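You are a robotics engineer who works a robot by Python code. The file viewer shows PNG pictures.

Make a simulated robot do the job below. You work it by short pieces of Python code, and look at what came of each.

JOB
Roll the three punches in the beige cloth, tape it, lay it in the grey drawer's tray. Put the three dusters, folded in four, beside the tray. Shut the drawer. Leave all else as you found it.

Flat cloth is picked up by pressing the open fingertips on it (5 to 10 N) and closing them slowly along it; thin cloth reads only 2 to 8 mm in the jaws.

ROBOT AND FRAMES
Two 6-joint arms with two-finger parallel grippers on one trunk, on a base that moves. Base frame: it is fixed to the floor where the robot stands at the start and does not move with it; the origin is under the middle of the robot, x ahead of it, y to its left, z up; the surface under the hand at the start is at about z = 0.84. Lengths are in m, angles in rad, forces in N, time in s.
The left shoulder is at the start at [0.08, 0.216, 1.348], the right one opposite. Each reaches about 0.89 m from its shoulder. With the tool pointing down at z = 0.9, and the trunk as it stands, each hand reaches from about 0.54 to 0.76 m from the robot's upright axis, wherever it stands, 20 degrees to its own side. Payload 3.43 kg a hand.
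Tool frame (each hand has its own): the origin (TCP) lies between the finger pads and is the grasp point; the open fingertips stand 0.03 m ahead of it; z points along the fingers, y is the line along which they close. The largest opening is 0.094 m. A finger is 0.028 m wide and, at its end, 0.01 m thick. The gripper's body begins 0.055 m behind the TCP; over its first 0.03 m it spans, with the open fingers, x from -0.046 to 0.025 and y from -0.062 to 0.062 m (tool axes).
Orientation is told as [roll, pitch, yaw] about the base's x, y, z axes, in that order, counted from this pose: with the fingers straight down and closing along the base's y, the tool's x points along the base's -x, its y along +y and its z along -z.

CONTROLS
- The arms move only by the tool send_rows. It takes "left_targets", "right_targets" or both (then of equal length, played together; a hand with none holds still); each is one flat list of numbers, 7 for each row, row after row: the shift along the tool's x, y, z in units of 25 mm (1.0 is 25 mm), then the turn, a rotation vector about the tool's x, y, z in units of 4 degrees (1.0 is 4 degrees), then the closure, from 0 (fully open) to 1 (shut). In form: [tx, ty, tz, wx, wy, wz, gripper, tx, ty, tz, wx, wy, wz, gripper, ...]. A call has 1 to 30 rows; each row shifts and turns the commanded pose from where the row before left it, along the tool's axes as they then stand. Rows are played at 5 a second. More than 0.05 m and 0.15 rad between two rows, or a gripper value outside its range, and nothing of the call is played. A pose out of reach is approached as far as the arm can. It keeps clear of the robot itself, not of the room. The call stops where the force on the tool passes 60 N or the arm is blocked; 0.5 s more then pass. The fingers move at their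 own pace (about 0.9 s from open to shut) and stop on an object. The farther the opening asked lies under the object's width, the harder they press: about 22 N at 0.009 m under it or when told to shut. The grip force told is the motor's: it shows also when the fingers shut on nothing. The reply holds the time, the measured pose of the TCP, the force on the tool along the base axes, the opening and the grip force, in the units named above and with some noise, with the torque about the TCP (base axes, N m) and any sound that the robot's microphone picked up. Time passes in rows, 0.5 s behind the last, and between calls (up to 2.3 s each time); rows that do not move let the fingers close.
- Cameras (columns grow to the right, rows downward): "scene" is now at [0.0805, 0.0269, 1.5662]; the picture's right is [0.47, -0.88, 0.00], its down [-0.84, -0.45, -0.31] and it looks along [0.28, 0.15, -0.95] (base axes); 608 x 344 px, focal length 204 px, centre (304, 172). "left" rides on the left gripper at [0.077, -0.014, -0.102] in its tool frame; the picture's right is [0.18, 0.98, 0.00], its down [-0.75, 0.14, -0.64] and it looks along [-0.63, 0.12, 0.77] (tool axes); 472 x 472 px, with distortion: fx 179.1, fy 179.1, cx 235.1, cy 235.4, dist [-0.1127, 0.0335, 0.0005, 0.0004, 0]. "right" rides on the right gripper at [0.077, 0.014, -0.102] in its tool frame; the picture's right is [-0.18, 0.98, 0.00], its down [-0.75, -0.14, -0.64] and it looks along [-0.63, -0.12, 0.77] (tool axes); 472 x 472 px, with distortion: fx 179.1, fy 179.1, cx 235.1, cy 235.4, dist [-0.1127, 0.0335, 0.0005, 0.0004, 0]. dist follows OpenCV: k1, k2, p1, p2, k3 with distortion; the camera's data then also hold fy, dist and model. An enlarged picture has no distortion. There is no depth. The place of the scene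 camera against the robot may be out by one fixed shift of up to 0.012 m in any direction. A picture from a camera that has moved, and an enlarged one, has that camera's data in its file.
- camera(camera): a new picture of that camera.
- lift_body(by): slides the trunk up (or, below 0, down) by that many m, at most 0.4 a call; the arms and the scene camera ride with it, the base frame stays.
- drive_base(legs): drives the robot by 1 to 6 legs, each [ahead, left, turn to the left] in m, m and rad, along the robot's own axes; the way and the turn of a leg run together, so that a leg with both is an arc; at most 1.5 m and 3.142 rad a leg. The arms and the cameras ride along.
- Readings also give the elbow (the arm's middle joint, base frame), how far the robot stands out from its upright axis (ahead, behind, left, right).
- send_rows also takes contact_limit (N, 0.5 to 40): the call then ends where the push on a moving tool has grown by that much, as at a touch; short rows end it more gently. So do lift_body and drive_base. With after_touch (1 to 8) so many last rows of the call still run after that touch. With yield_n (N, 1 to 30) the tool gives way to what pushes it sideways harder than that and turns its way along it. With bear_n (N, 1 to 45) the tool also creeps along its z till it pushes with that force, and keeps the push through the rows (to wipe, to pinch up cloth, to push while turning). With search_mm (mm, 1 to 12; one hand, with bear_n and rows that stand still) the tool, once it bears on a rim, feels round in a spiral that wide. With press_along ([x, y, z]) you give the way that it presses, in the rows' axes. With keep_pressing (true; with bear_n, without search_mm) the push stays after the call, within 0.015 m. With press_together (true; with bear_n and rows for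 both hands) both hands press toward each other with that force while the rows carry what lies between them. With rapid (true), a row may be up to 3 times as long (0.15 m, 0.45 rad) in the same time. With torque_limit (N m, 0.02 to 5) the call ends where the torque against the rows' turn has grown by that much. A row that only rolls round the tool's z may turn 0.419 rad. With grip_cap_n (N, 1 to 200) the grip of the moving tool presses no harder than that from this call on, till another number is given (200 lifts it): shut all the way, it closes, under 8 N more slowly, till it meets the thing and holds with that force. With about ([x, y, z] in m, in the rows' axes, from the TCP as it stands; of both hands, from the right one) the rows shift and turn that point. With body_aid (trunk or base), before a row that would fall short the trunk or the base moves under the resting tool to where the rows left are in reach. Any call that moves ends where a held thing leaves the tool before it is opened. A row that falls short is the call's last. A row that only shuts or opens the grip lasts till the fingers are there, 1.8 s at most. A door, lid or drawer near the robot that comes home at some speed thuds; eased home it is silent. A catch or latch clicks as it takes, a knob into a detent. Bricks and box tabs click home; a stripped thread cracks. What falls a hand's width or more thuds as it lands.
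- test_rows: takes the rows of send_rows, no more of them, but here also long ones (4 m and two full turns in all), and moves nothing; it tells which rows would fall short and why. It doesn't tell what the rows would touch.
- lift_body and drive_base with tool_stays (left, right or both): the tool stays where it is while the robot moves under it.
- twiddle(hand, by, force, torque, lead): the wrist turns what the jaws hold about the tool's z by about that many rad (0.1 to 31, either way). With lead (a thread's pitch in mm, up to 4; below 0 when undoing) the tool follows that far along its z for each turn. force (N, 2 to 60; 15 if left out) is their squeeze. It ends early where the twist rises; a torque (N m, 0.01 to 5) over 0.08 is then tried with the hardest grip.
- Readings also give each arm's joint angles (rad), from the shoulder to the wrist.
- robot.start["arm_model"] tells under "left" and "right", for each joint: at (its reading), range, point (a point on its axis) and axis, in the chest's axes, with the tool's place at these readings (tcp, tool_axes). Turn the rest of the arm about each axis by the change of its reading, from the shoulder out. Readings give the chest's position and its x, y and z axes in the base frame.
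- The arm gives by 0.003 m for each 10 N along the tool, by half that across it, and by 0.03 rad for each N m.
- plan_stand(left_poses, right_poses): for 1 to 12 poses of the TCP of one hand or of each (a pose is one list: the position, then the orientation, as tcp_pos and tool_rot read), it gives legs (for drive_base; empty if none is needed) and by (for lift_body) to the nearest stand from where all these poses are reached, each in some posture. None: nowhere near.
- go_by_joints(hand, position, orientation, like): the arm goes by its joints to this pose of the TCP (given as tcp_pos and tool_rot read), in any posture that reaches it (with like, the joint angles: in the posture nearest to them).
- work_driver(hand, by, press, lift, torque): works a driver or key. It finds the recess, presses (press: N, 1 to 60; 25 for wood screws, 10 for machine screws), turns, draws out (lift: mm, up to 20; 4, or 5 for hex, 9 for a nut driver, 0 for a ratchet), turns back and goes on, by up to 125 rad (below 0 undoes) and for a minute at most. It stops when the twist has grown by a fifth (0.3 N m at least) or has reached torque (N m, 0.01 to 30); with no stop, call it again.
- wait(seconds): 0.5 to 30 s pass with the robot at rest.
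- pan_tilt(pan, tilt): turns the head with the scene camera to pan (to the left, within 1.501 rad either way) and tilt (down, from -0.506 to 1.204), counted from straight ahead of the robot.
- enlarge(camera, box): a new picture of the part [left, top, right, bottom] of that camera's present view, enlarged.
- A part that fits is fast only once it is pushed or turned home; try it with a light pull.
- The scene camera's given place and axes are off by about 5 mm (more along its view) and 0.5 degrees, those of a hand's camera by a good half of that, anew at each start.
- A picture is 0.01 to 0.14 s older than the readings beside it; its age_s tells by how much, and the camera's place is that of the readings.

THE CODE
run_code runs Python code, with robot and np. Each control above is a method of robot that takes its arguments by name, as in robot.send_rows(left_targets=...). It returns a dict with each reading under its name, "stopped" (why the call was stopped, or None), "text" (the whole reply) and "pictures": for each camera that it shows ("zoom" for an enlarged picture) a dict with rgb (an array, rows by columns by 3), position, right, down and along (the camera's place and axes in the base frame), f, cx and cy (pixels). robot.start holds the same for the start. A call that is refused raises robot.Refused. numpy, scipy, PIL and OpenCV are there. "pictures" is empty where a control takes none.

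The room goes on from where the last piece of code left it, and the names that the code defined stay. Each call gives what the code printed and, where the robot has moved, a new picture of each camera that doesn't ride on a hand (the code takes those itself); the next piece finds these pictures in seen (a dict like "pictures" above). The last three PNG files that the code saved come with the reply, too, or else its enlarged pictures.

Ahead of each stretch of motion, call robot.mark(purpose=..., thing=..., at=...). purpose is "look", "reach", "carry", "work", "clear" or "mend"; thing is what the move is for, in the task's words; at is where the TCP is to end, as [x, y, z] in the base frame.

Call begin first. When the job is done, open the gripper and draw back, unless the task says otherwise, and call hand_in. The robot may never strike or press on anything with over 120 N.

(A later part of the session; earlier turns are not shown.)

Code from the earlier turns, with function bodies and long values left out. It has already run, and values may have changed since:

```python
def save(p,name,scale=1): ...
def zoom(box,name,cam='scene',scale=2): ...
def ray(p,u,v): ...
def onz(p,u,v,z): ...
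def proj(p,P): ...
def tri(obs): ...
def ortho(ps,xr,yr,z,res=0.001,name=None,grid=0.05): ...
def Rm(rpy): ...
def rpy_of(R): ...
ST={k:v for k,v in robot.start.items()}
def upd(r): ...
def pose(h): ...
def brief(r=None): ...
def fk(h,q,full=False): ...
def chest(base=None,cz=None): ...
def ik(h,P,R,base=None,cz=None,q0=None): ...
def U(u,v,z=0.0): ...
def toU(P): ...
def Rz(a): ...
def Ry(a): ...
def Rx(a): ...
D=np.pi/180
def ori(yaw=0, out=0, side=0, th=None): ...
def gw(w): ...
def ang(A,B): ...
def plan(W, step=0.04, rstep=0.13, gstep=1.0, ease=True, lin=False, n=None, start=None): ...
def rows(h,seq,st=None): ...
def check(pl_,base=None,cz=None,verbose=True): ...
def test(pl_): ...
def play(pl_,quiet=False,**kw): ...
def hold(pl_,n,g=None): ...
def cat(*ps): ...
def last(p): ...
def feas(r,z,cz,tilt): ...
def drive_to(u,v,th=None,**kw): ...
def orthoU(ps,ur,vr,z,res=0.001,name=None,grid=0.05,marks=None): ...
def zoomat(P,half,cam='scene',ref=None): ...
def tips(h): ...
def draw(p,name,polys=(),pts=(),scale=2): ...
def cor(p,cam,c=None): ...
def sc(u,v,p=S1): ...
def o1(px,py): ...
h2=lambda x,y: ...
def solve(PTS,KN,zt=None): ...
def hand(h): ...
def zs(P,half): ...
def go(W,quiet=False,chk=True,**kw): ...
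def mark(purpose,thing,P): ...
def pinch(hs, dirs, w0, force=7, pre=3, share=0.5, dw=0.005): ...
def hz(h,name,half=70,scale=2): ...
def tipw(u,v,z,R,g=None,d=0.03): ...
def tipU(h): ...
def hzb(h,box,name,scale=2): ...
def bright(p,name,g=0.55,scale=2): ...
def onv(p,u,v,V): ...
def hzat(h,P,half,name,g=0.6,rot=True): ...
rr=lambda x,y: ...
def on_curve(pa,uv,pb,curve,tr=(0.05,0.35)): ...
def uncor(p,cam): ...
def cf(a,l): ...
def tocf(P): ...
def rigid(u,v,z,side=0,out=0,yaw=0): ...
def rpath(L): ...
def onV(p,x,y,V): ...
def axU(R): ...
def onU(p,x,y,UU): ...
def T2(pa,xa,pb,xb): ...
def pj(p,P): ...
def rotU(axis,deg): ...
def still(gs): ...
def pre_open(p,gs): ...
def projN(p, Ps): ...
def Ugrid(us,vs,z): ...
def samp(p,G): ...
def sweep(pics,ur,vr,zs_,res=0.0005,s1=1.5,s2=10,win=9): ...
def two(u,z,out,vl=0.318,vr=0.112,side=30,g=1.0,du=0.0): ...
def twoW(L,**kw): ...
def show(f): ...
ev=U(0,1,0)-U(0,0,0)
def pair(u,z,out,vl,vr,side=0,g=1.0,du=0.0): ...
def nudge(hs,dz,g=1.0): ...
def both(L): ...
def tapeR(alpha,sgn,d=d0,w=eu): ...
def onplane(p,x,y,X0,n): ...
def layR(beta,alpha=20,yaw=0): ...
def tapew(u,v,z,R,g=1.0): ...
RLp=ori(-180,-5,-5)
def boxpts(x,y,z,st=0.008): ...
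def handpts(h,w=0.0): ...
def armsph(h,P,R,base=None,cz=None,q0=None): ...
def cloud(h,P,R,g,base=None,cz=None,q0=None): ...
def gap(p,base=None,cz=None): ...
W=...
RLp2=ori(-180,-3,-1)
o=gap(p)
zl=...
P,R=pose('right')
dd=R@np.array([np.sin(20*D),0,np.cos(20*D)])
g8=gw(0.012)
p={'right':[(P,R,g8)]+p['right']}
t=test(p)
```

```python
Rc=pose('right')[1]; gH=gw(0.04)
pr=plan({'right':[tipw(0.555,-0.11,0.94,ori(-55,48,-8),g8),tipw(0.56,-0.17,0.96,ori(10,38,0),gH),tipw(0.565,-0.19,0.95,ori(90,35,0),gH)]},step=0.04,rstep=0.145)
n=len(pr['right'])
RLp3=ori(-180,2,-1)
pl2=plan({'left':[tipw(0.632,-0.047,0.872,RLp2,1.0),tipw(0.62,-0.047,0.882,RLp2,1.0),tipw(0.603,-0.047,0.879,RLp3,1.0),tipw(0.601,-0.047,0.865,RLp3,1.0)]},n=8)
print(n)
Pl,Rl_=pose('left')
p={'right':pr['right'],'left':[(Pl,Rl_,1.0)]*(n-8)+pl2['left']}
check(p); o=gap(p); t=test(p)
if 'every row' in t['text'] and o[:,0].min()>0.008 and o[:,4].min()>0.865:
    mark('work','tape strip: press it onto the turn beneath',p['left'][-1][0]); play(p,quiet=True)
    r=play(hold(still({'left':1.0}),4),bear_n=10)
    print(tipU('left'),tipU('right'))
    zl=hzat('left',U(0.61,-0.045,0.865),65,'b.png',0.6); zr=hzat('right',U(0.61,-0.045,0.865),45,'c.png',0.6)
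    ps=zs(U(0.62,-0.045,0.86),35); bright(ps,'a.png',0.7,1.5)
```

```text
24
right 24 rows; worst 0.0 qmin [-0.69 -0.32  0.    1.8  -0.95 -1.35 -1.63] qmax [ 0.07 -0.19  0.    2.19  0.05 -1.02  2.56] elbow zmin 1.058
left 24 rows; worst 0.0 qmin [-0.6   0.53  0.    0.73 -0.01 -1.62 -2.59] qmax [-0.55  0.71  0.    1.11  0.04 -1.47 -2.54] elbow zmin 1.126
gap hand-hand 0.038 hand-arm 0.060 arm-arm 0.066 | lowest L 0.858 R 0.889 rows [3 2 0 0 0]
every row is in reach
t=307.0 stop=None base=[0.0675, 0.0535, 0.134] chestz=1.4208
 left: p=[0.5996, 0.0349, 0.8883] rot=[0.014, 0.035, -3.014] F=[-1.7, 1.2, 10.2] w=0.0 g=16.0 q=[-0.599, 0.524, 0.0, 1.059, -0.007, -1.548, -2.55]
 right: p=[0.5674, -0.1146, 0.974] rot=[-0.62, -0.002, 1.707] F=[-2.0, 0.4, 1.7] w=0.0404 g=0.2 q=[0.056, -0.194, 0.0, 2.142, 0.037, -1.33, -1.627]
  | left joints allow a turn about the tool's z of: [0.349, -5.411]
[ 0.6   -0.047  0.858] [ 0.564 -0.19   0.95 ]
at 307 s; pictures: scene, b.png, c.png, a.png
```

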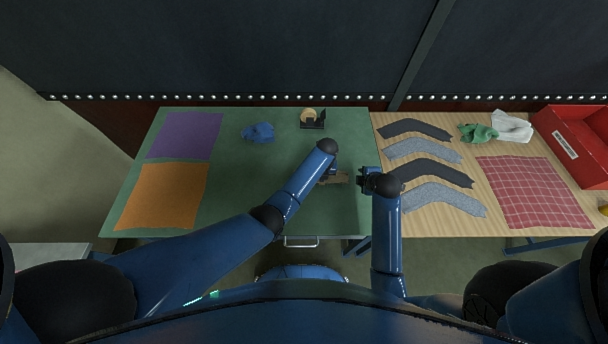

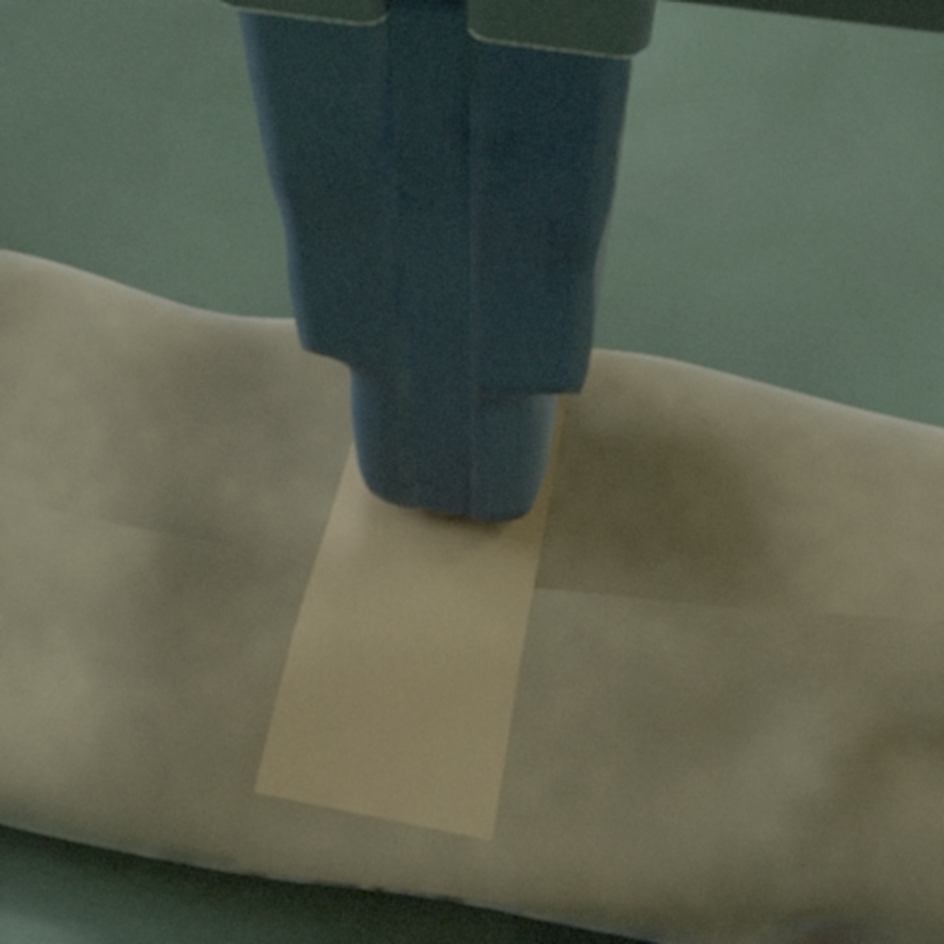

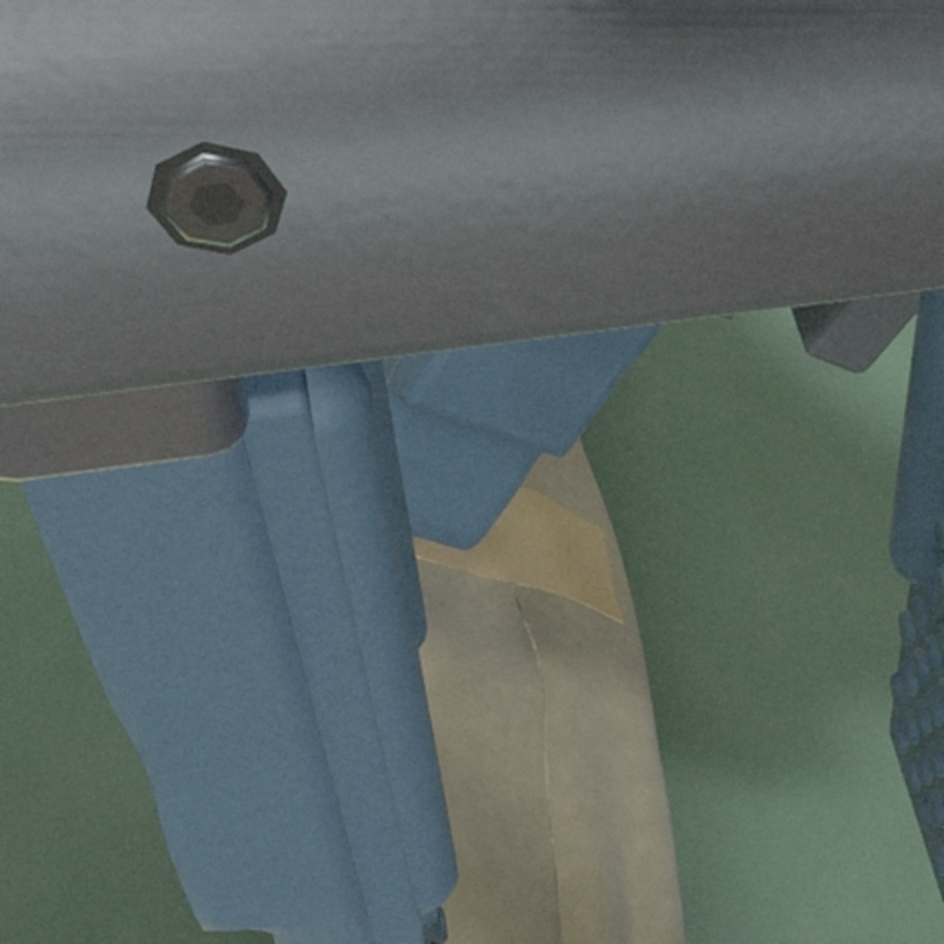

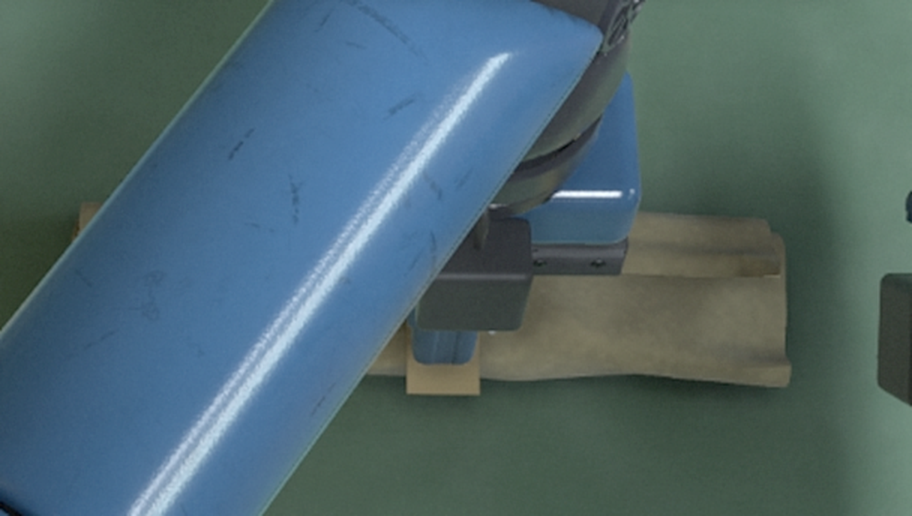

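```python
R45=ori(-180,42,-6)
p=plan({'left':[tipw(0.599,-0.047,0.867,ori(-180,4,-1),1.0),tipw(0.588,-0.047,0.871,ori(-180,22,-3),1.0),tipw(0.580,-0.047,0.865,R45,1.0),tipw(0.5845,-0.047,0.860,R45,1.0)]},step=0.01,rstep=0.13)
check(p); o=gap(p); t=test(p)
if 'every row' in t['text'] and o[:,:3].min()>0.008:
    mark('work','tape strip: press its end round the shoulder',p['left'][-1][0]); play(p,quiet=True)
    r=play(hold(still({'left':1.0}),3),bear_n=6)
    print(tipU('left'),tipU('right'))
    zl=hzat('left',U(0.61,-0.045,0.865),65,'b.png',0.6); zr=hzat('right',U(0.61,-0.045,0.865),45,'c.png',0.6)
    ps=zs(U(0.62,-0.045,0.86),35); bright(ps,'a.png',0.7,1.5)
```

```text
left 8 rows; worst 0.0 qmin [-0.82  0.11  0.    1.1  -0.52 -1.56 -2.53] qmax [-0.61  0.51  0.    1.51 -0.02 -1.04 -2.15] elbow zmin 1.065
gap hand-hand 0.048 hand-arm 0.059 arm-arm 0.067 | lowest L 0.850 R 0.932 rows [3 3 4 7 0]
every row is in reach
t=310.2 stop=None base=[0.0675, 0.0535, 0.134] chestz=1.4208
 left: p=[0.5695, 0.032, 0.8748] rot=[0.138, 0.73, -2.915] F=[-0.1, 1.6, 3.1] w=0.0 g=16.7 q=[-0.798, 0.122, 0.0, 1.44, -0.525, -1.014, -2.149]
 right: p=[0.5679, -0.1145, 0.9738] rot=[-0.62, -0.002, 1.707] F=[-1.6, 1.4, -0.2] w=0.0404 g=0.1 q=[0.056, -0.194, 0.0, 2.142, 0.037, -1.33, -1.627]
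  | left joints allow a turn about the tool's z of: [0.873, -5.061]
[ 0.589 -0.047  0.853] [ 0.565 -0.19   0.949]
at 310 s; pictures: scene, b.png, c.png, a.png
```

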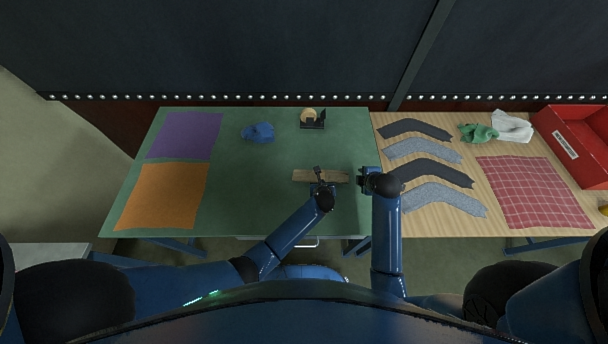

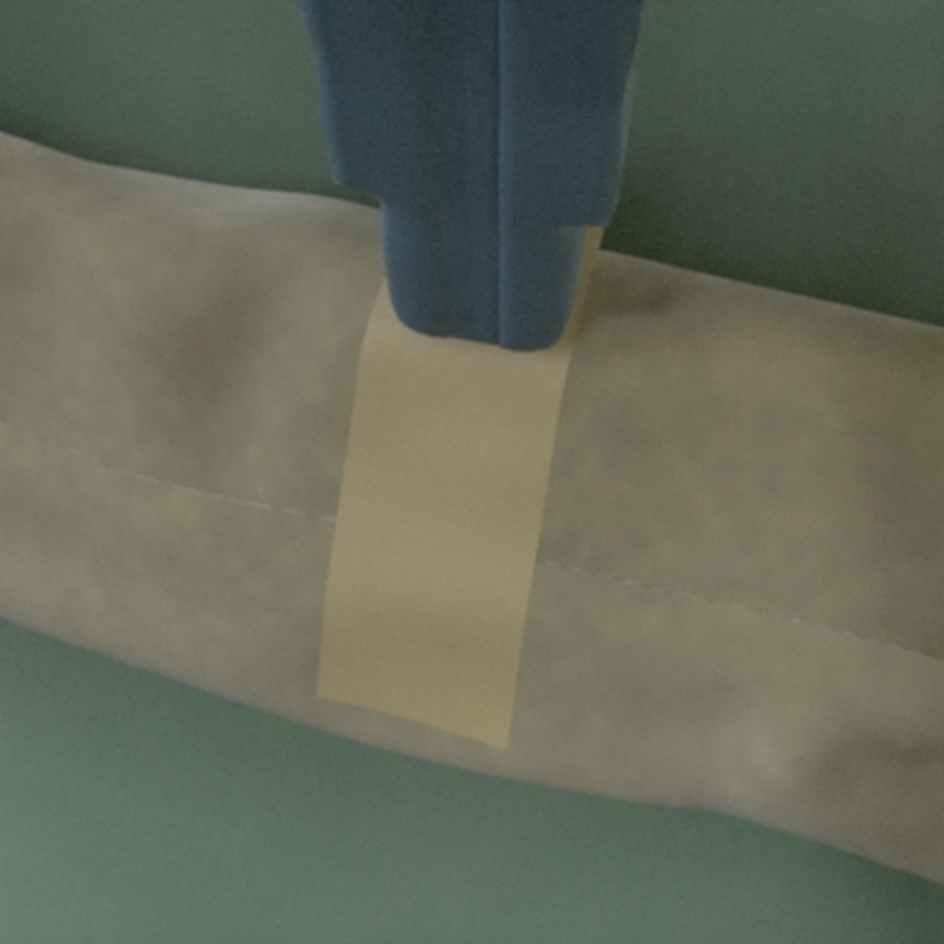

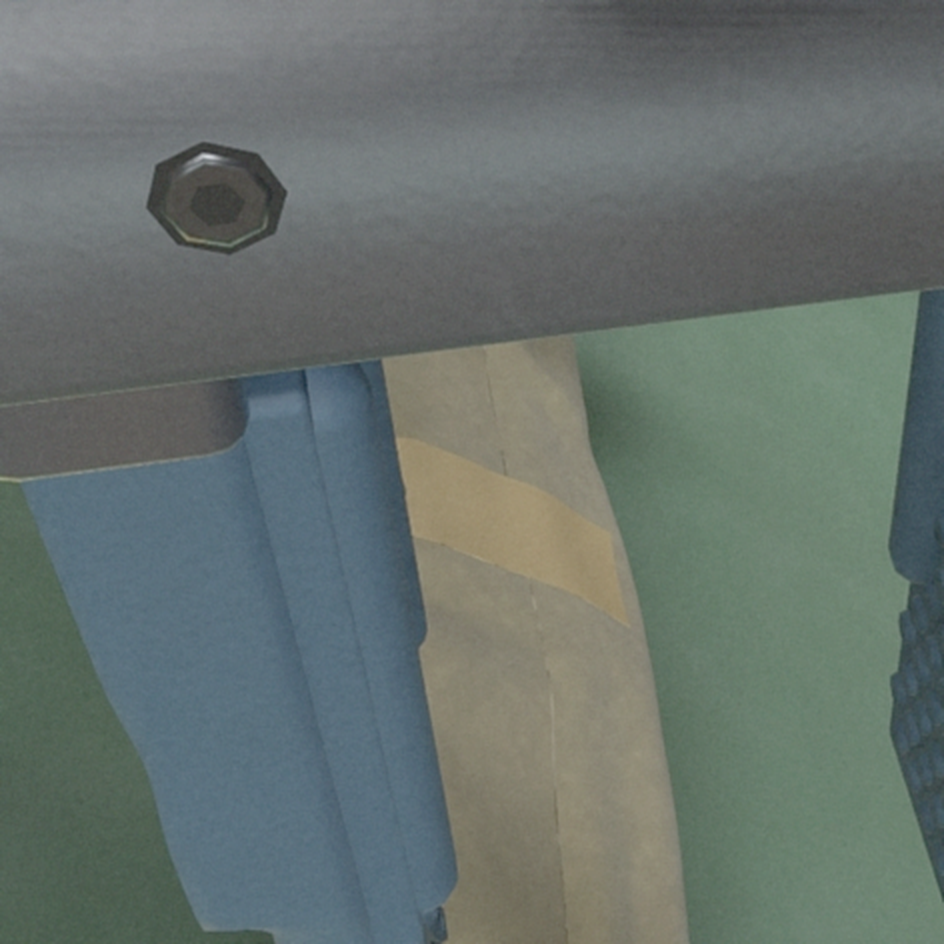

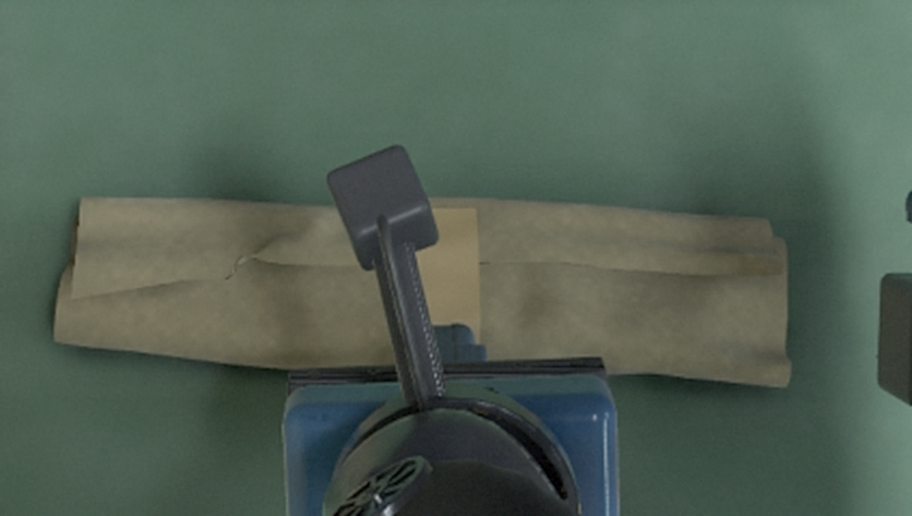

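```python
P,R=pose('left'); gO=gw(0.085)
p=plan({'left':[(P-R[:,2]*0.025,R,1.0),tipw(0.585,0.03,0.92,ori(-140,28,-12),gw(0.03)),tipw(0.615,0.11,0.935,ori(-90,12,-19),gO)]},step=0.04,rstep=0.14)
check(p); o=gap(p); t=test(p)
if 'every row' in t['text']:
    mark('clear','taped roll',p['left'][-1][0]); play(p)
    zl=hzat('left',U(0.615,-0.045,0.86),40,'b.png',0.6); zr=hzat('right',U(0.61,-0.045,0.865),45,'c.png',0.6)
    ps=zs(U(0.62,-0.045,0.86),35); bright(ps,'a.png',0.7,1.5)
```

```text
left 15 rows; worst 0.0 qmin [-0.83  0.06  0.    1.53 -0.53 -1.66 -2.15] qmax [-0.18  0.2   0.    1.83  0.28 -1.08 -1.29] elbow zmin 1.061
gap hand-hand 0.053 hand-arm 0.076 arm-arm 0.083 | lowest L 0.859 R 0.932 rows [0 0 1 0 0]
every row is in reach
t=313.7 stop=None base=[0.0675, 0.0535, 0.134] chestz=1.4207
 left: p=[0.5877, 0.2012, 0.9594] rot=[0.208, -0.335, -1.431] F=[0.7, 2.1, -0.6] w=0.0852 g=0.1 q=[-0.168, 0.199, 0.0, 1.728, 0.286, -1.651, -1.3]
 right: p=[0.5686, -0.1146, 0.9735] rot=[-0.618, -0.002, 1.707] F=[-2.7, 2.5, 0.6] w=0.0404 g=0.0 q=[0.056, -0.194, 0.0, 2.142, 0.037, -1.33, -1.627]
  | left joints allow a turn about the tool's z of: [1.571, -4.189]
at 314 s; pictures: scene, b.png, c.png, a.png
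```

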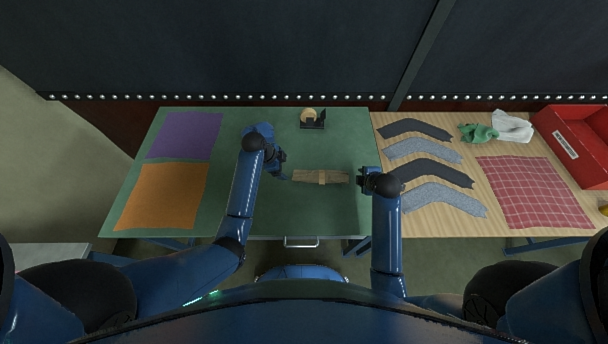

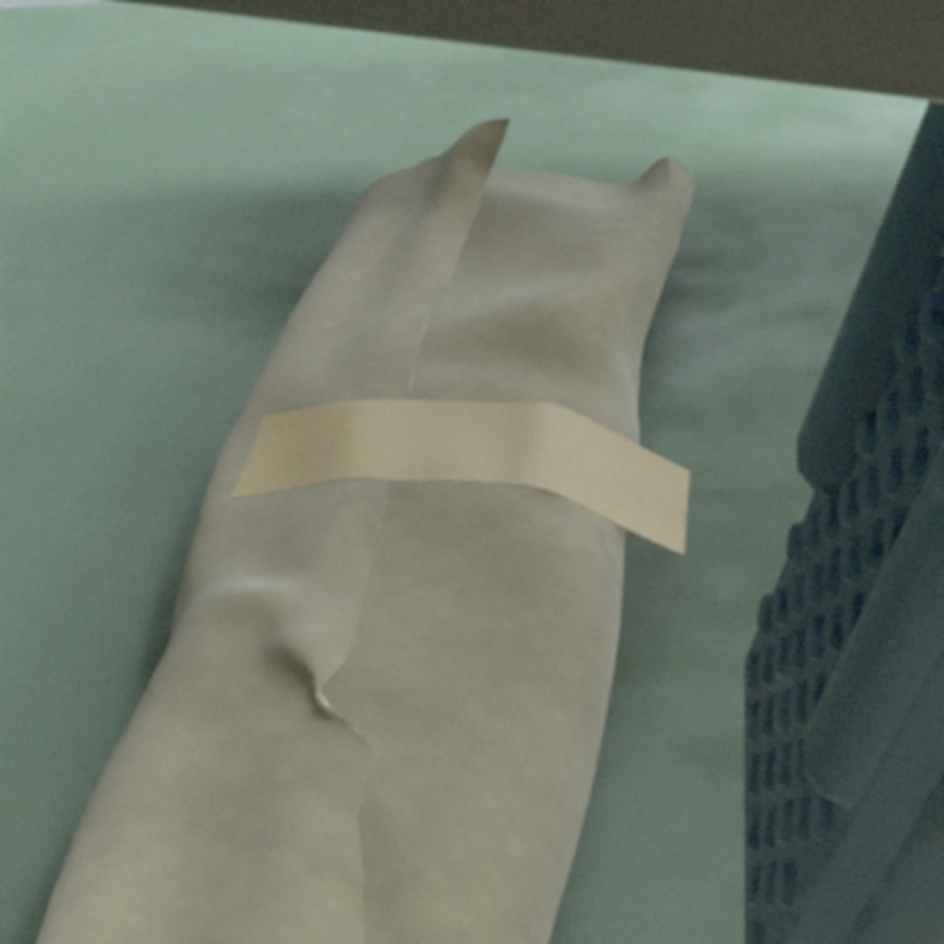

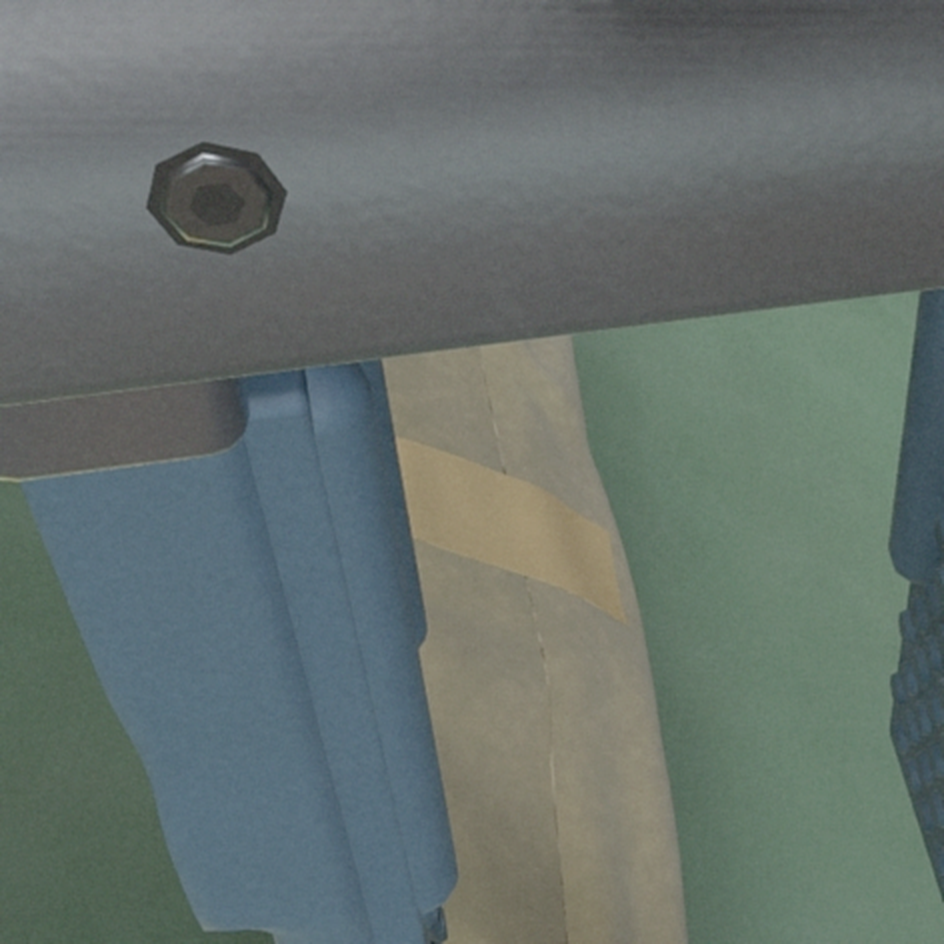

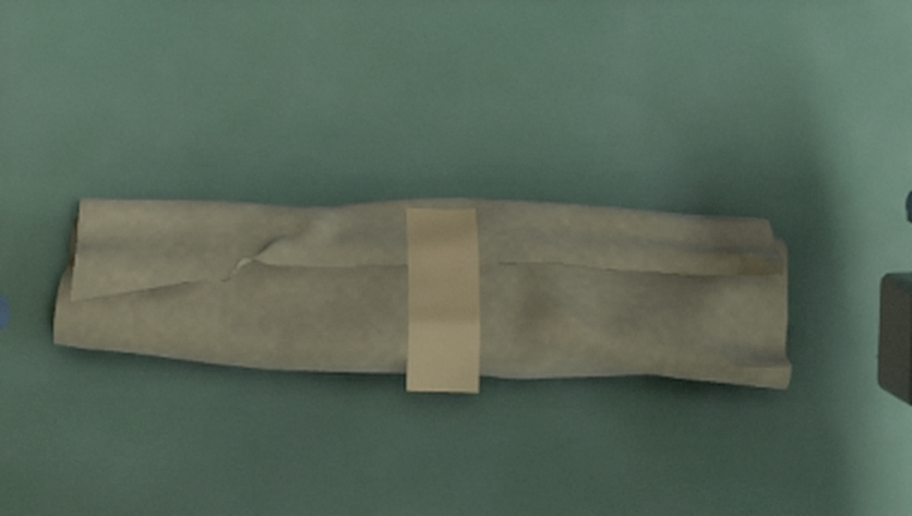

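```python
pl_=hand('left'); pr_=hand('right')
q=dict(pl_); q['rgb']=np.rot90(np.asarray(pl_['rgb']),2); bright(q,'b.png',0.7)
q=dict(pr_); q['rgb']=np.rot90(np.asarray(pr_['rgb']),2); bright(q,'c.png',0.7)
H1=zs(U(0.33,0.05,0.76),85); bright(H1,'a.png',0.6,1.5)
print(ST['trunk travel left (down, up)'],ST['stands out'])
print(robot.start['text'][:1500])
```

```text
[-0.752, 0.088] [0.59, 0.41, 0.38, 0.38]
t: 0.0
left_tcp_pos: [0.3068, 0.2411, 0.8564]
left_tool_rot: [-0.002, 0.0, 0.0]
left_force: [0.0, 0.0, 0.0]
left_moment: [0.0, 0.0, 0.0]
left_width: 0.094
left_gripper_force: 0.0
left_joint angles: [0.113, -0.335, 0.0, 2.238, 0.002, -1.902, -0.113]
left_elbow: [-0.004, 0.206, 0.993]
right_tcp_pos: [0.4473, -0.1086, 0.8757]
right_tool_rot: [0.0, 0.0, 0.0]
right_force: [0.0, 0.0, 0.0]
right_moment: [0.0, 0.0, 0.0]
right_width: 0.094
right_gripper_force: 0.1
right_joint angles: [-0.283, 0.106, 0.0, 1.864, 0.0, -1.97, 0.283]
right_elbow: [0.153, -0.194, 0.991]
trunk travel left (down, up): [-0.679, 0.161]
robot x, y, heading: [-0.0006, 0.0016, 0.002]
stands out: [0.5, 0.33, 0.31, 0.31]
chest position: [0.0002, 0.0, 1.3474]
chest axes: [[1.0, 0.0, -0.0001], [0.0, 1.0, 0.0], [0.0001, 0.0, 1.0]]
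head pan, tilt: [0.49, 1.25]
at 314 s; pictures: b.png, c.png, a.png
```

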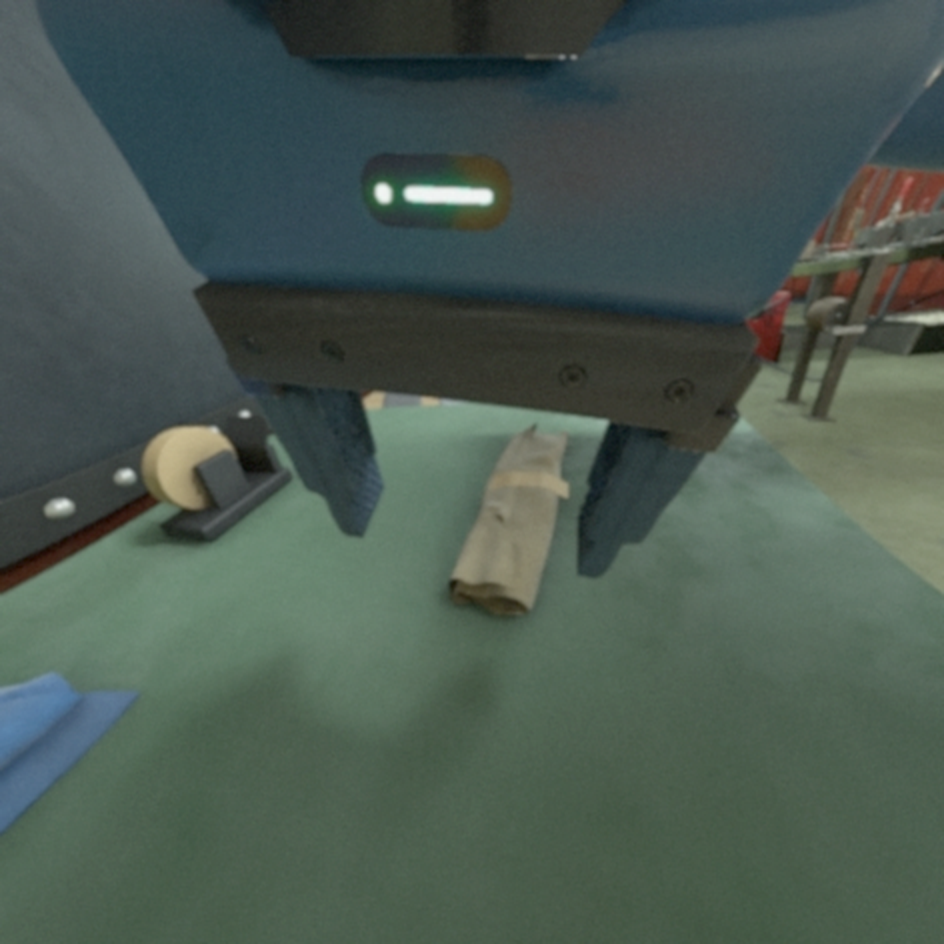

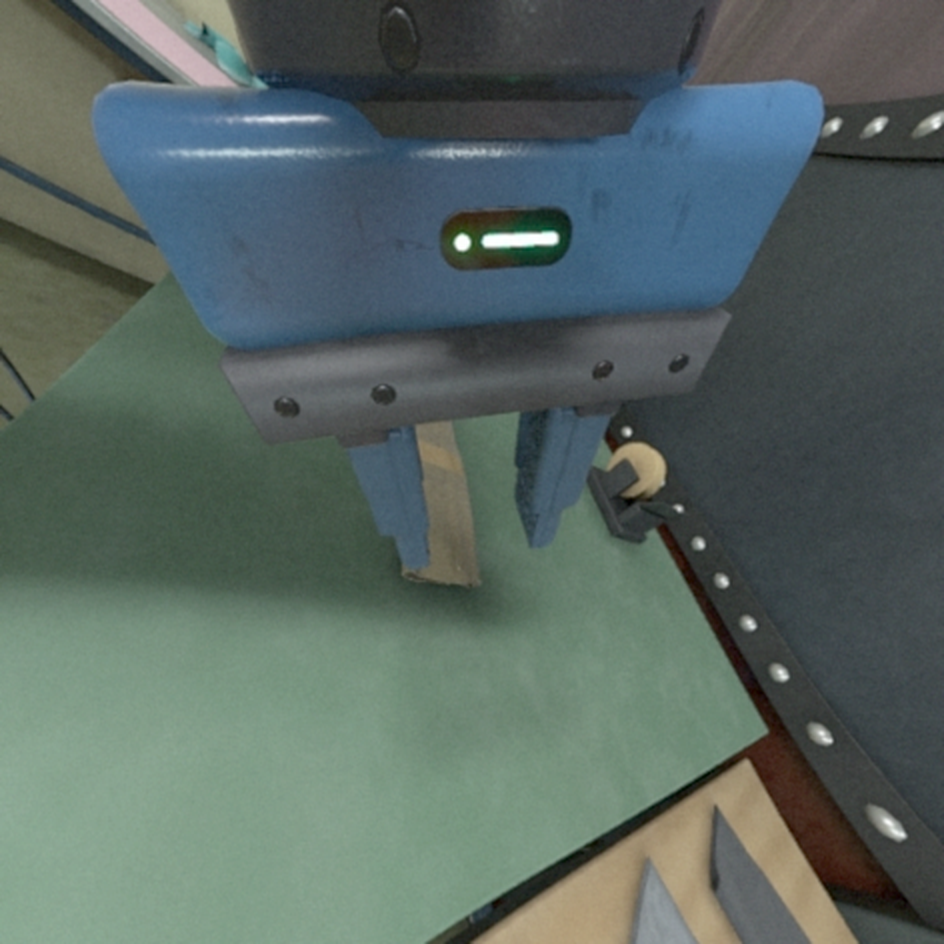

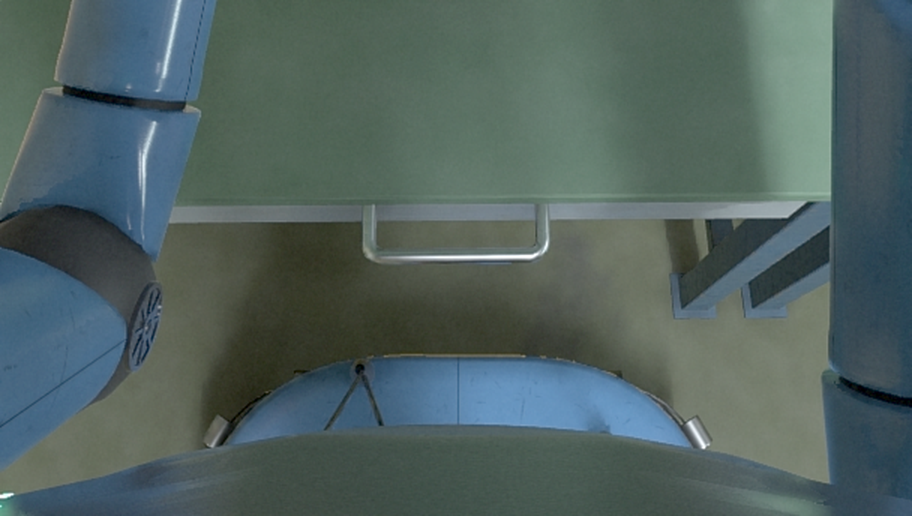

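```python
for x,y in [(368,255),(543,255),(455,257),(368,210),(170,222),(790,217),(455,204),(455,219)]:
    print((x,y),[toU(onz(H1,x/1.5,y/1.5,z))[:2].round(3).tolist() for z in (0.70,0.75,0.80,0.84)])
b=toU([*ST['robot x, y, heading'][:2],0]); print(b)
def probe(h,seq):
    r=robot.test_rows(**{h+'_targets':rows(h,seq)}); return r['text']
for rv in (-0.06,-0.12,-0.2):
    Rk=ori(90,32,0)
    seq=[(U(b[0]+a,b[1]+rv,0.75),Rk,0.5) for a in (0.5,0.45,0.4,0.36,0.33,0.30,0.27,0.24)]
    print(rv,probe('right',seq)[:600])
```

```text
(368, 255) [[0.351, 0.115], [0.342, 0.111], [0.333, 0.107], [0.326, 0.104]]
(543, 255) [[0.351, -0.03], [0.342, -0.026], [0.333, -0.023], [0.326, -0.02]]
(455, 257) [[0.349, 0.043], [0.341, 0.043], [0.332, 0.043], [0.325, 0.043]]
(368, 210) [[0.387, 0.117], [0.377, 0.113], [0.366, 0.109], [0.357, 0.105]]
(170, 222) [[0.377, 0.282], [0.367, 0.269], [0.357, 0.256], [0.349, 0.246]]
(790, 217) [[0.382, -0.24], [0.371, -0.225], [0.361, -0.21], [0.353, -0.199]]
(455, 204) [[0.392, 0.043], [0.381, 0.043], [0.37, 0.043], [0.362, 0.043]]
(455, 219) [[0.38, 0.043], [0.37, 0.043], [0.359, 0.043], [0.351, 0.043]]
[0.074 0.044 0.   ]
-0.06 right hand would fall short: row 8 (row 8: the arm would meet the robot's body; short by 0.033 m and 0.0 rad; no clear posture reaches the last pose from here; it does with the base 0.0 m ahead and 0.1 to the left; it does with the tool turned by [-0.035, 0.262, 0.0] rad about the base axes; with body_aid the robot looks for a place from which the rows are in reach)
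-0.12 every row is in reach
-0.2 every row is in reach
at 314 s; pictures: scene
```

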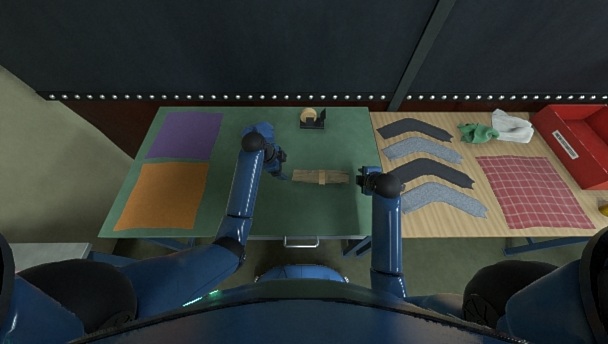

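```python
mark('reach','grey drawer: handle',U(0.335,0.03,0.76))
r=drive_to(-0.245,0.13); brief(r)
H2=zs(U(0.34,0.045,0.75),45); bright(H2,'a.png',0.6,1.5)
HL=hzat('left',U(0.34,0.045,0.75),60,'b.png',0.6); HR=hzat('right',U(0.34,0.045,0.75),60,'c.png',0.6)
print(tipU('left'),tipU('right'))
```

```text
t=316.1 stop=None base=[-0.2572, 0.0927, 0.131] chestz=1.4207
 left: p=[0.2621, 0.2421, 0.9579] rot=[0.204, -0.333, -1.431] F=[1.4, 1.9, -1.5] w=0.0852 g=0.2 q=[-0.169, 0.199, 0.0, 1.728, 0.284, -1.651, -1.299]
 right: p=[0.2431, -0.0732, 0.9724] rot=[-0.611, -0.003, 1.705] F=[-1.3, -0.1, 0.5] w=0.0404 g=0.0 q=[0.056, -0.188, 0.0, 2.14, 0.037, -1.339, -1.625]
[0.298 0.195 0.93 ] [ 0.248 -0.105  0.948]
at 316 s; pictures: scene, a.png, b.png, c.png
```

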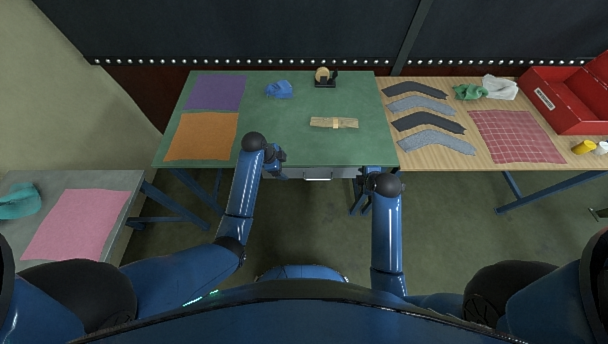

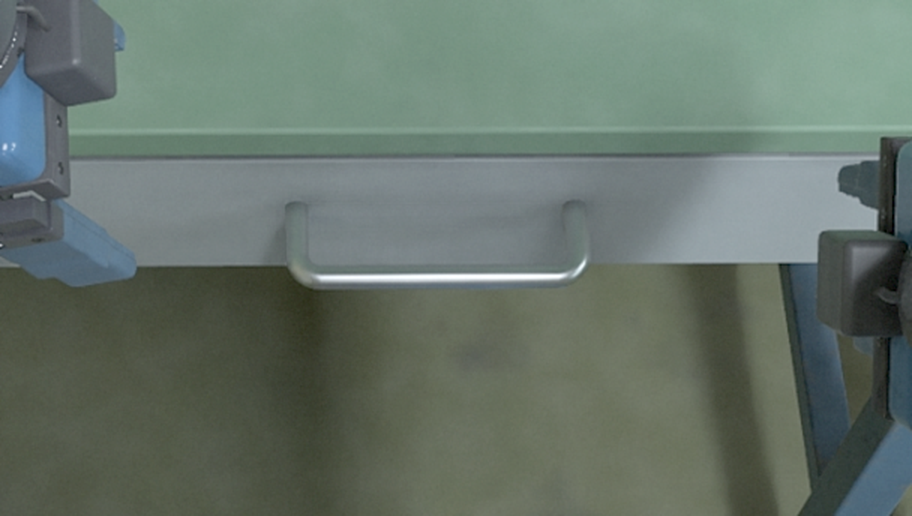

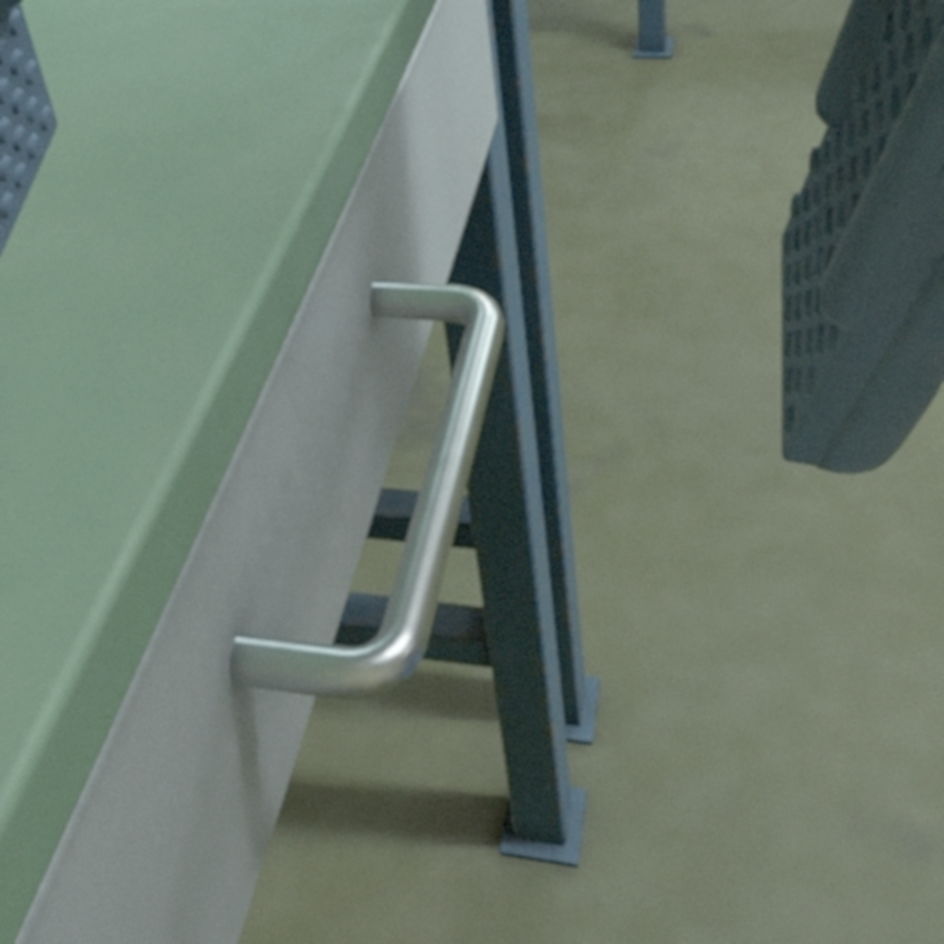

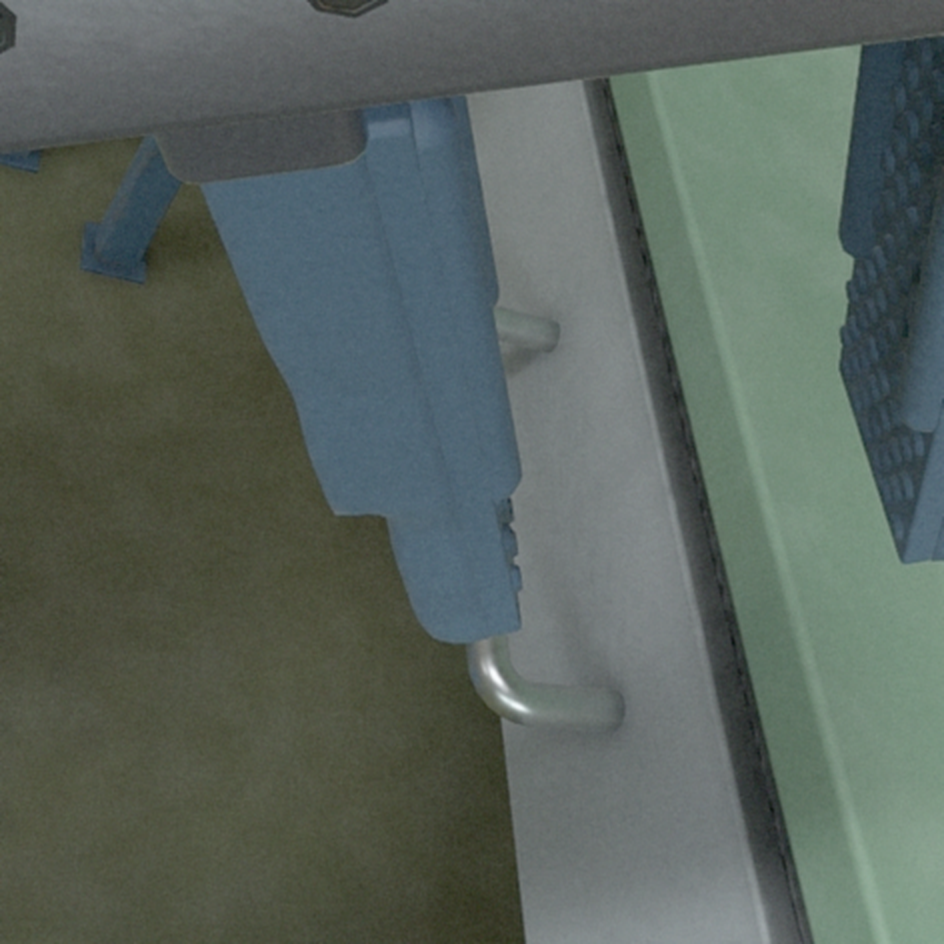

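```python
S15=lambda x,y:(x/1.5,y/1.5)
for nm,obs in [('right post',[(HL,*rr(373,300)),(HR,*rr(615,708)),(H2,*S15(575,208))]),('left post',[(HL,*rr(236,660)),(HR,*rr(550,334)),(H2,*S15(297,210))]),
               ('right bend',[(HL,*rr(480,308)),(HR,*rr(500,690)),(H2,*S15(571,269))]),('left bend',[(HL,*rr(385,660)),(H2,*S15(307,271))])]:
    X,e=tri(obs); print(nm,toU(X).round(4),np.round(e,4))
    X,e=tri(obs[:2]); print('   2',toU(X).round(4),np.round(e,4))
for x,y in [(450,131),(450,154),(450,158),(450,265)]:
    print((x,y),onU(H2,*S15(x,y),0.368).round(4))
print(onU(HR,*rr(690,600),0.368).round(4),onU(HR,*rr(510,800),0.368).round(4),onU(HL,*rr(370,500),0.368).round(4))
```

```text
right post [ 0.384 -0.026  0.74 ] [0.002 0.002 0.002]
   2 [ 0.385 -0.025  0.74 ] [0.001 0.001]
left post [0.382 0.114 0.741] [0.003 0.002 0.002]
   2 [0.382 0.115 0.741] [0.002 0.002]
right bend [ 0.347 -0.023  0.74 ] [0.002 0.002 0.   ]
   2 [ 0.347 -0.023  0.74 ] [0.002 0.002]
left bend [0.347 0.107 0.738] [0.001 0.001]
   2 [0.347 0.107 0.738] [0.001 0.001]
(450, 131) [0.368 0.043 0.836]
(450, 154) [0.368 0.042 0.815]
(450, 158) [0.368 0.041 0.812]
(450, 265) [0.368 0.033 0.705]
[ 0.368 -0.025  0.801] [ 0.368 -0.037  0.701] [0.368 0.051 0.731]
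at 316 s; pictures: none, as the robot has not moved
```

```python
RH=ori(90,38,0); gB=gw(0.032)
Pb=U(0.3425,0.035,0.7405)-RH[:,2]*0.008
p=plan({'right':[(Pb-RH[:,2]*0.11-ev*0.03,RH,gB),(Pb-RH[:,2]*0.05,RH,gB),(Pb,RH,gB)]},step=0.035)
check(p); o=gap(p); t=test(p)
if 'every row' in t['text'] and o[:,:3].min()>0.01:
    mark('reach','grey drawer: handle',Pb); r=play(p,quiet=True)
    print(r['stopped'],ST['right_force'])
    HL=hzat('left',U(0.345,0.035,0.745),35,'b.png',0.6); HR=hzat('right',U(0.345,0.035,0.745),70,'c.png',0.6)
```

```text
right 10 rows; worst 0.0 qmin [-0.35 -0.2   0.    0.88 -0.4  -1.28 -1.58] qmax [ 0.01  0.25  0.    2.09  0.01 -0.52 -0.96] elbow zmin 1.057
gap hand-hand 0.101 hand-arm 0.098 arm-arm 0.184 | lowest L 0.916 R 0.707 rows [7 9 7 0 9]
every row is in reach
None [-2.1, 1.2, 0.0]
at 318 s; pictures: scene, b.png, c.png
```

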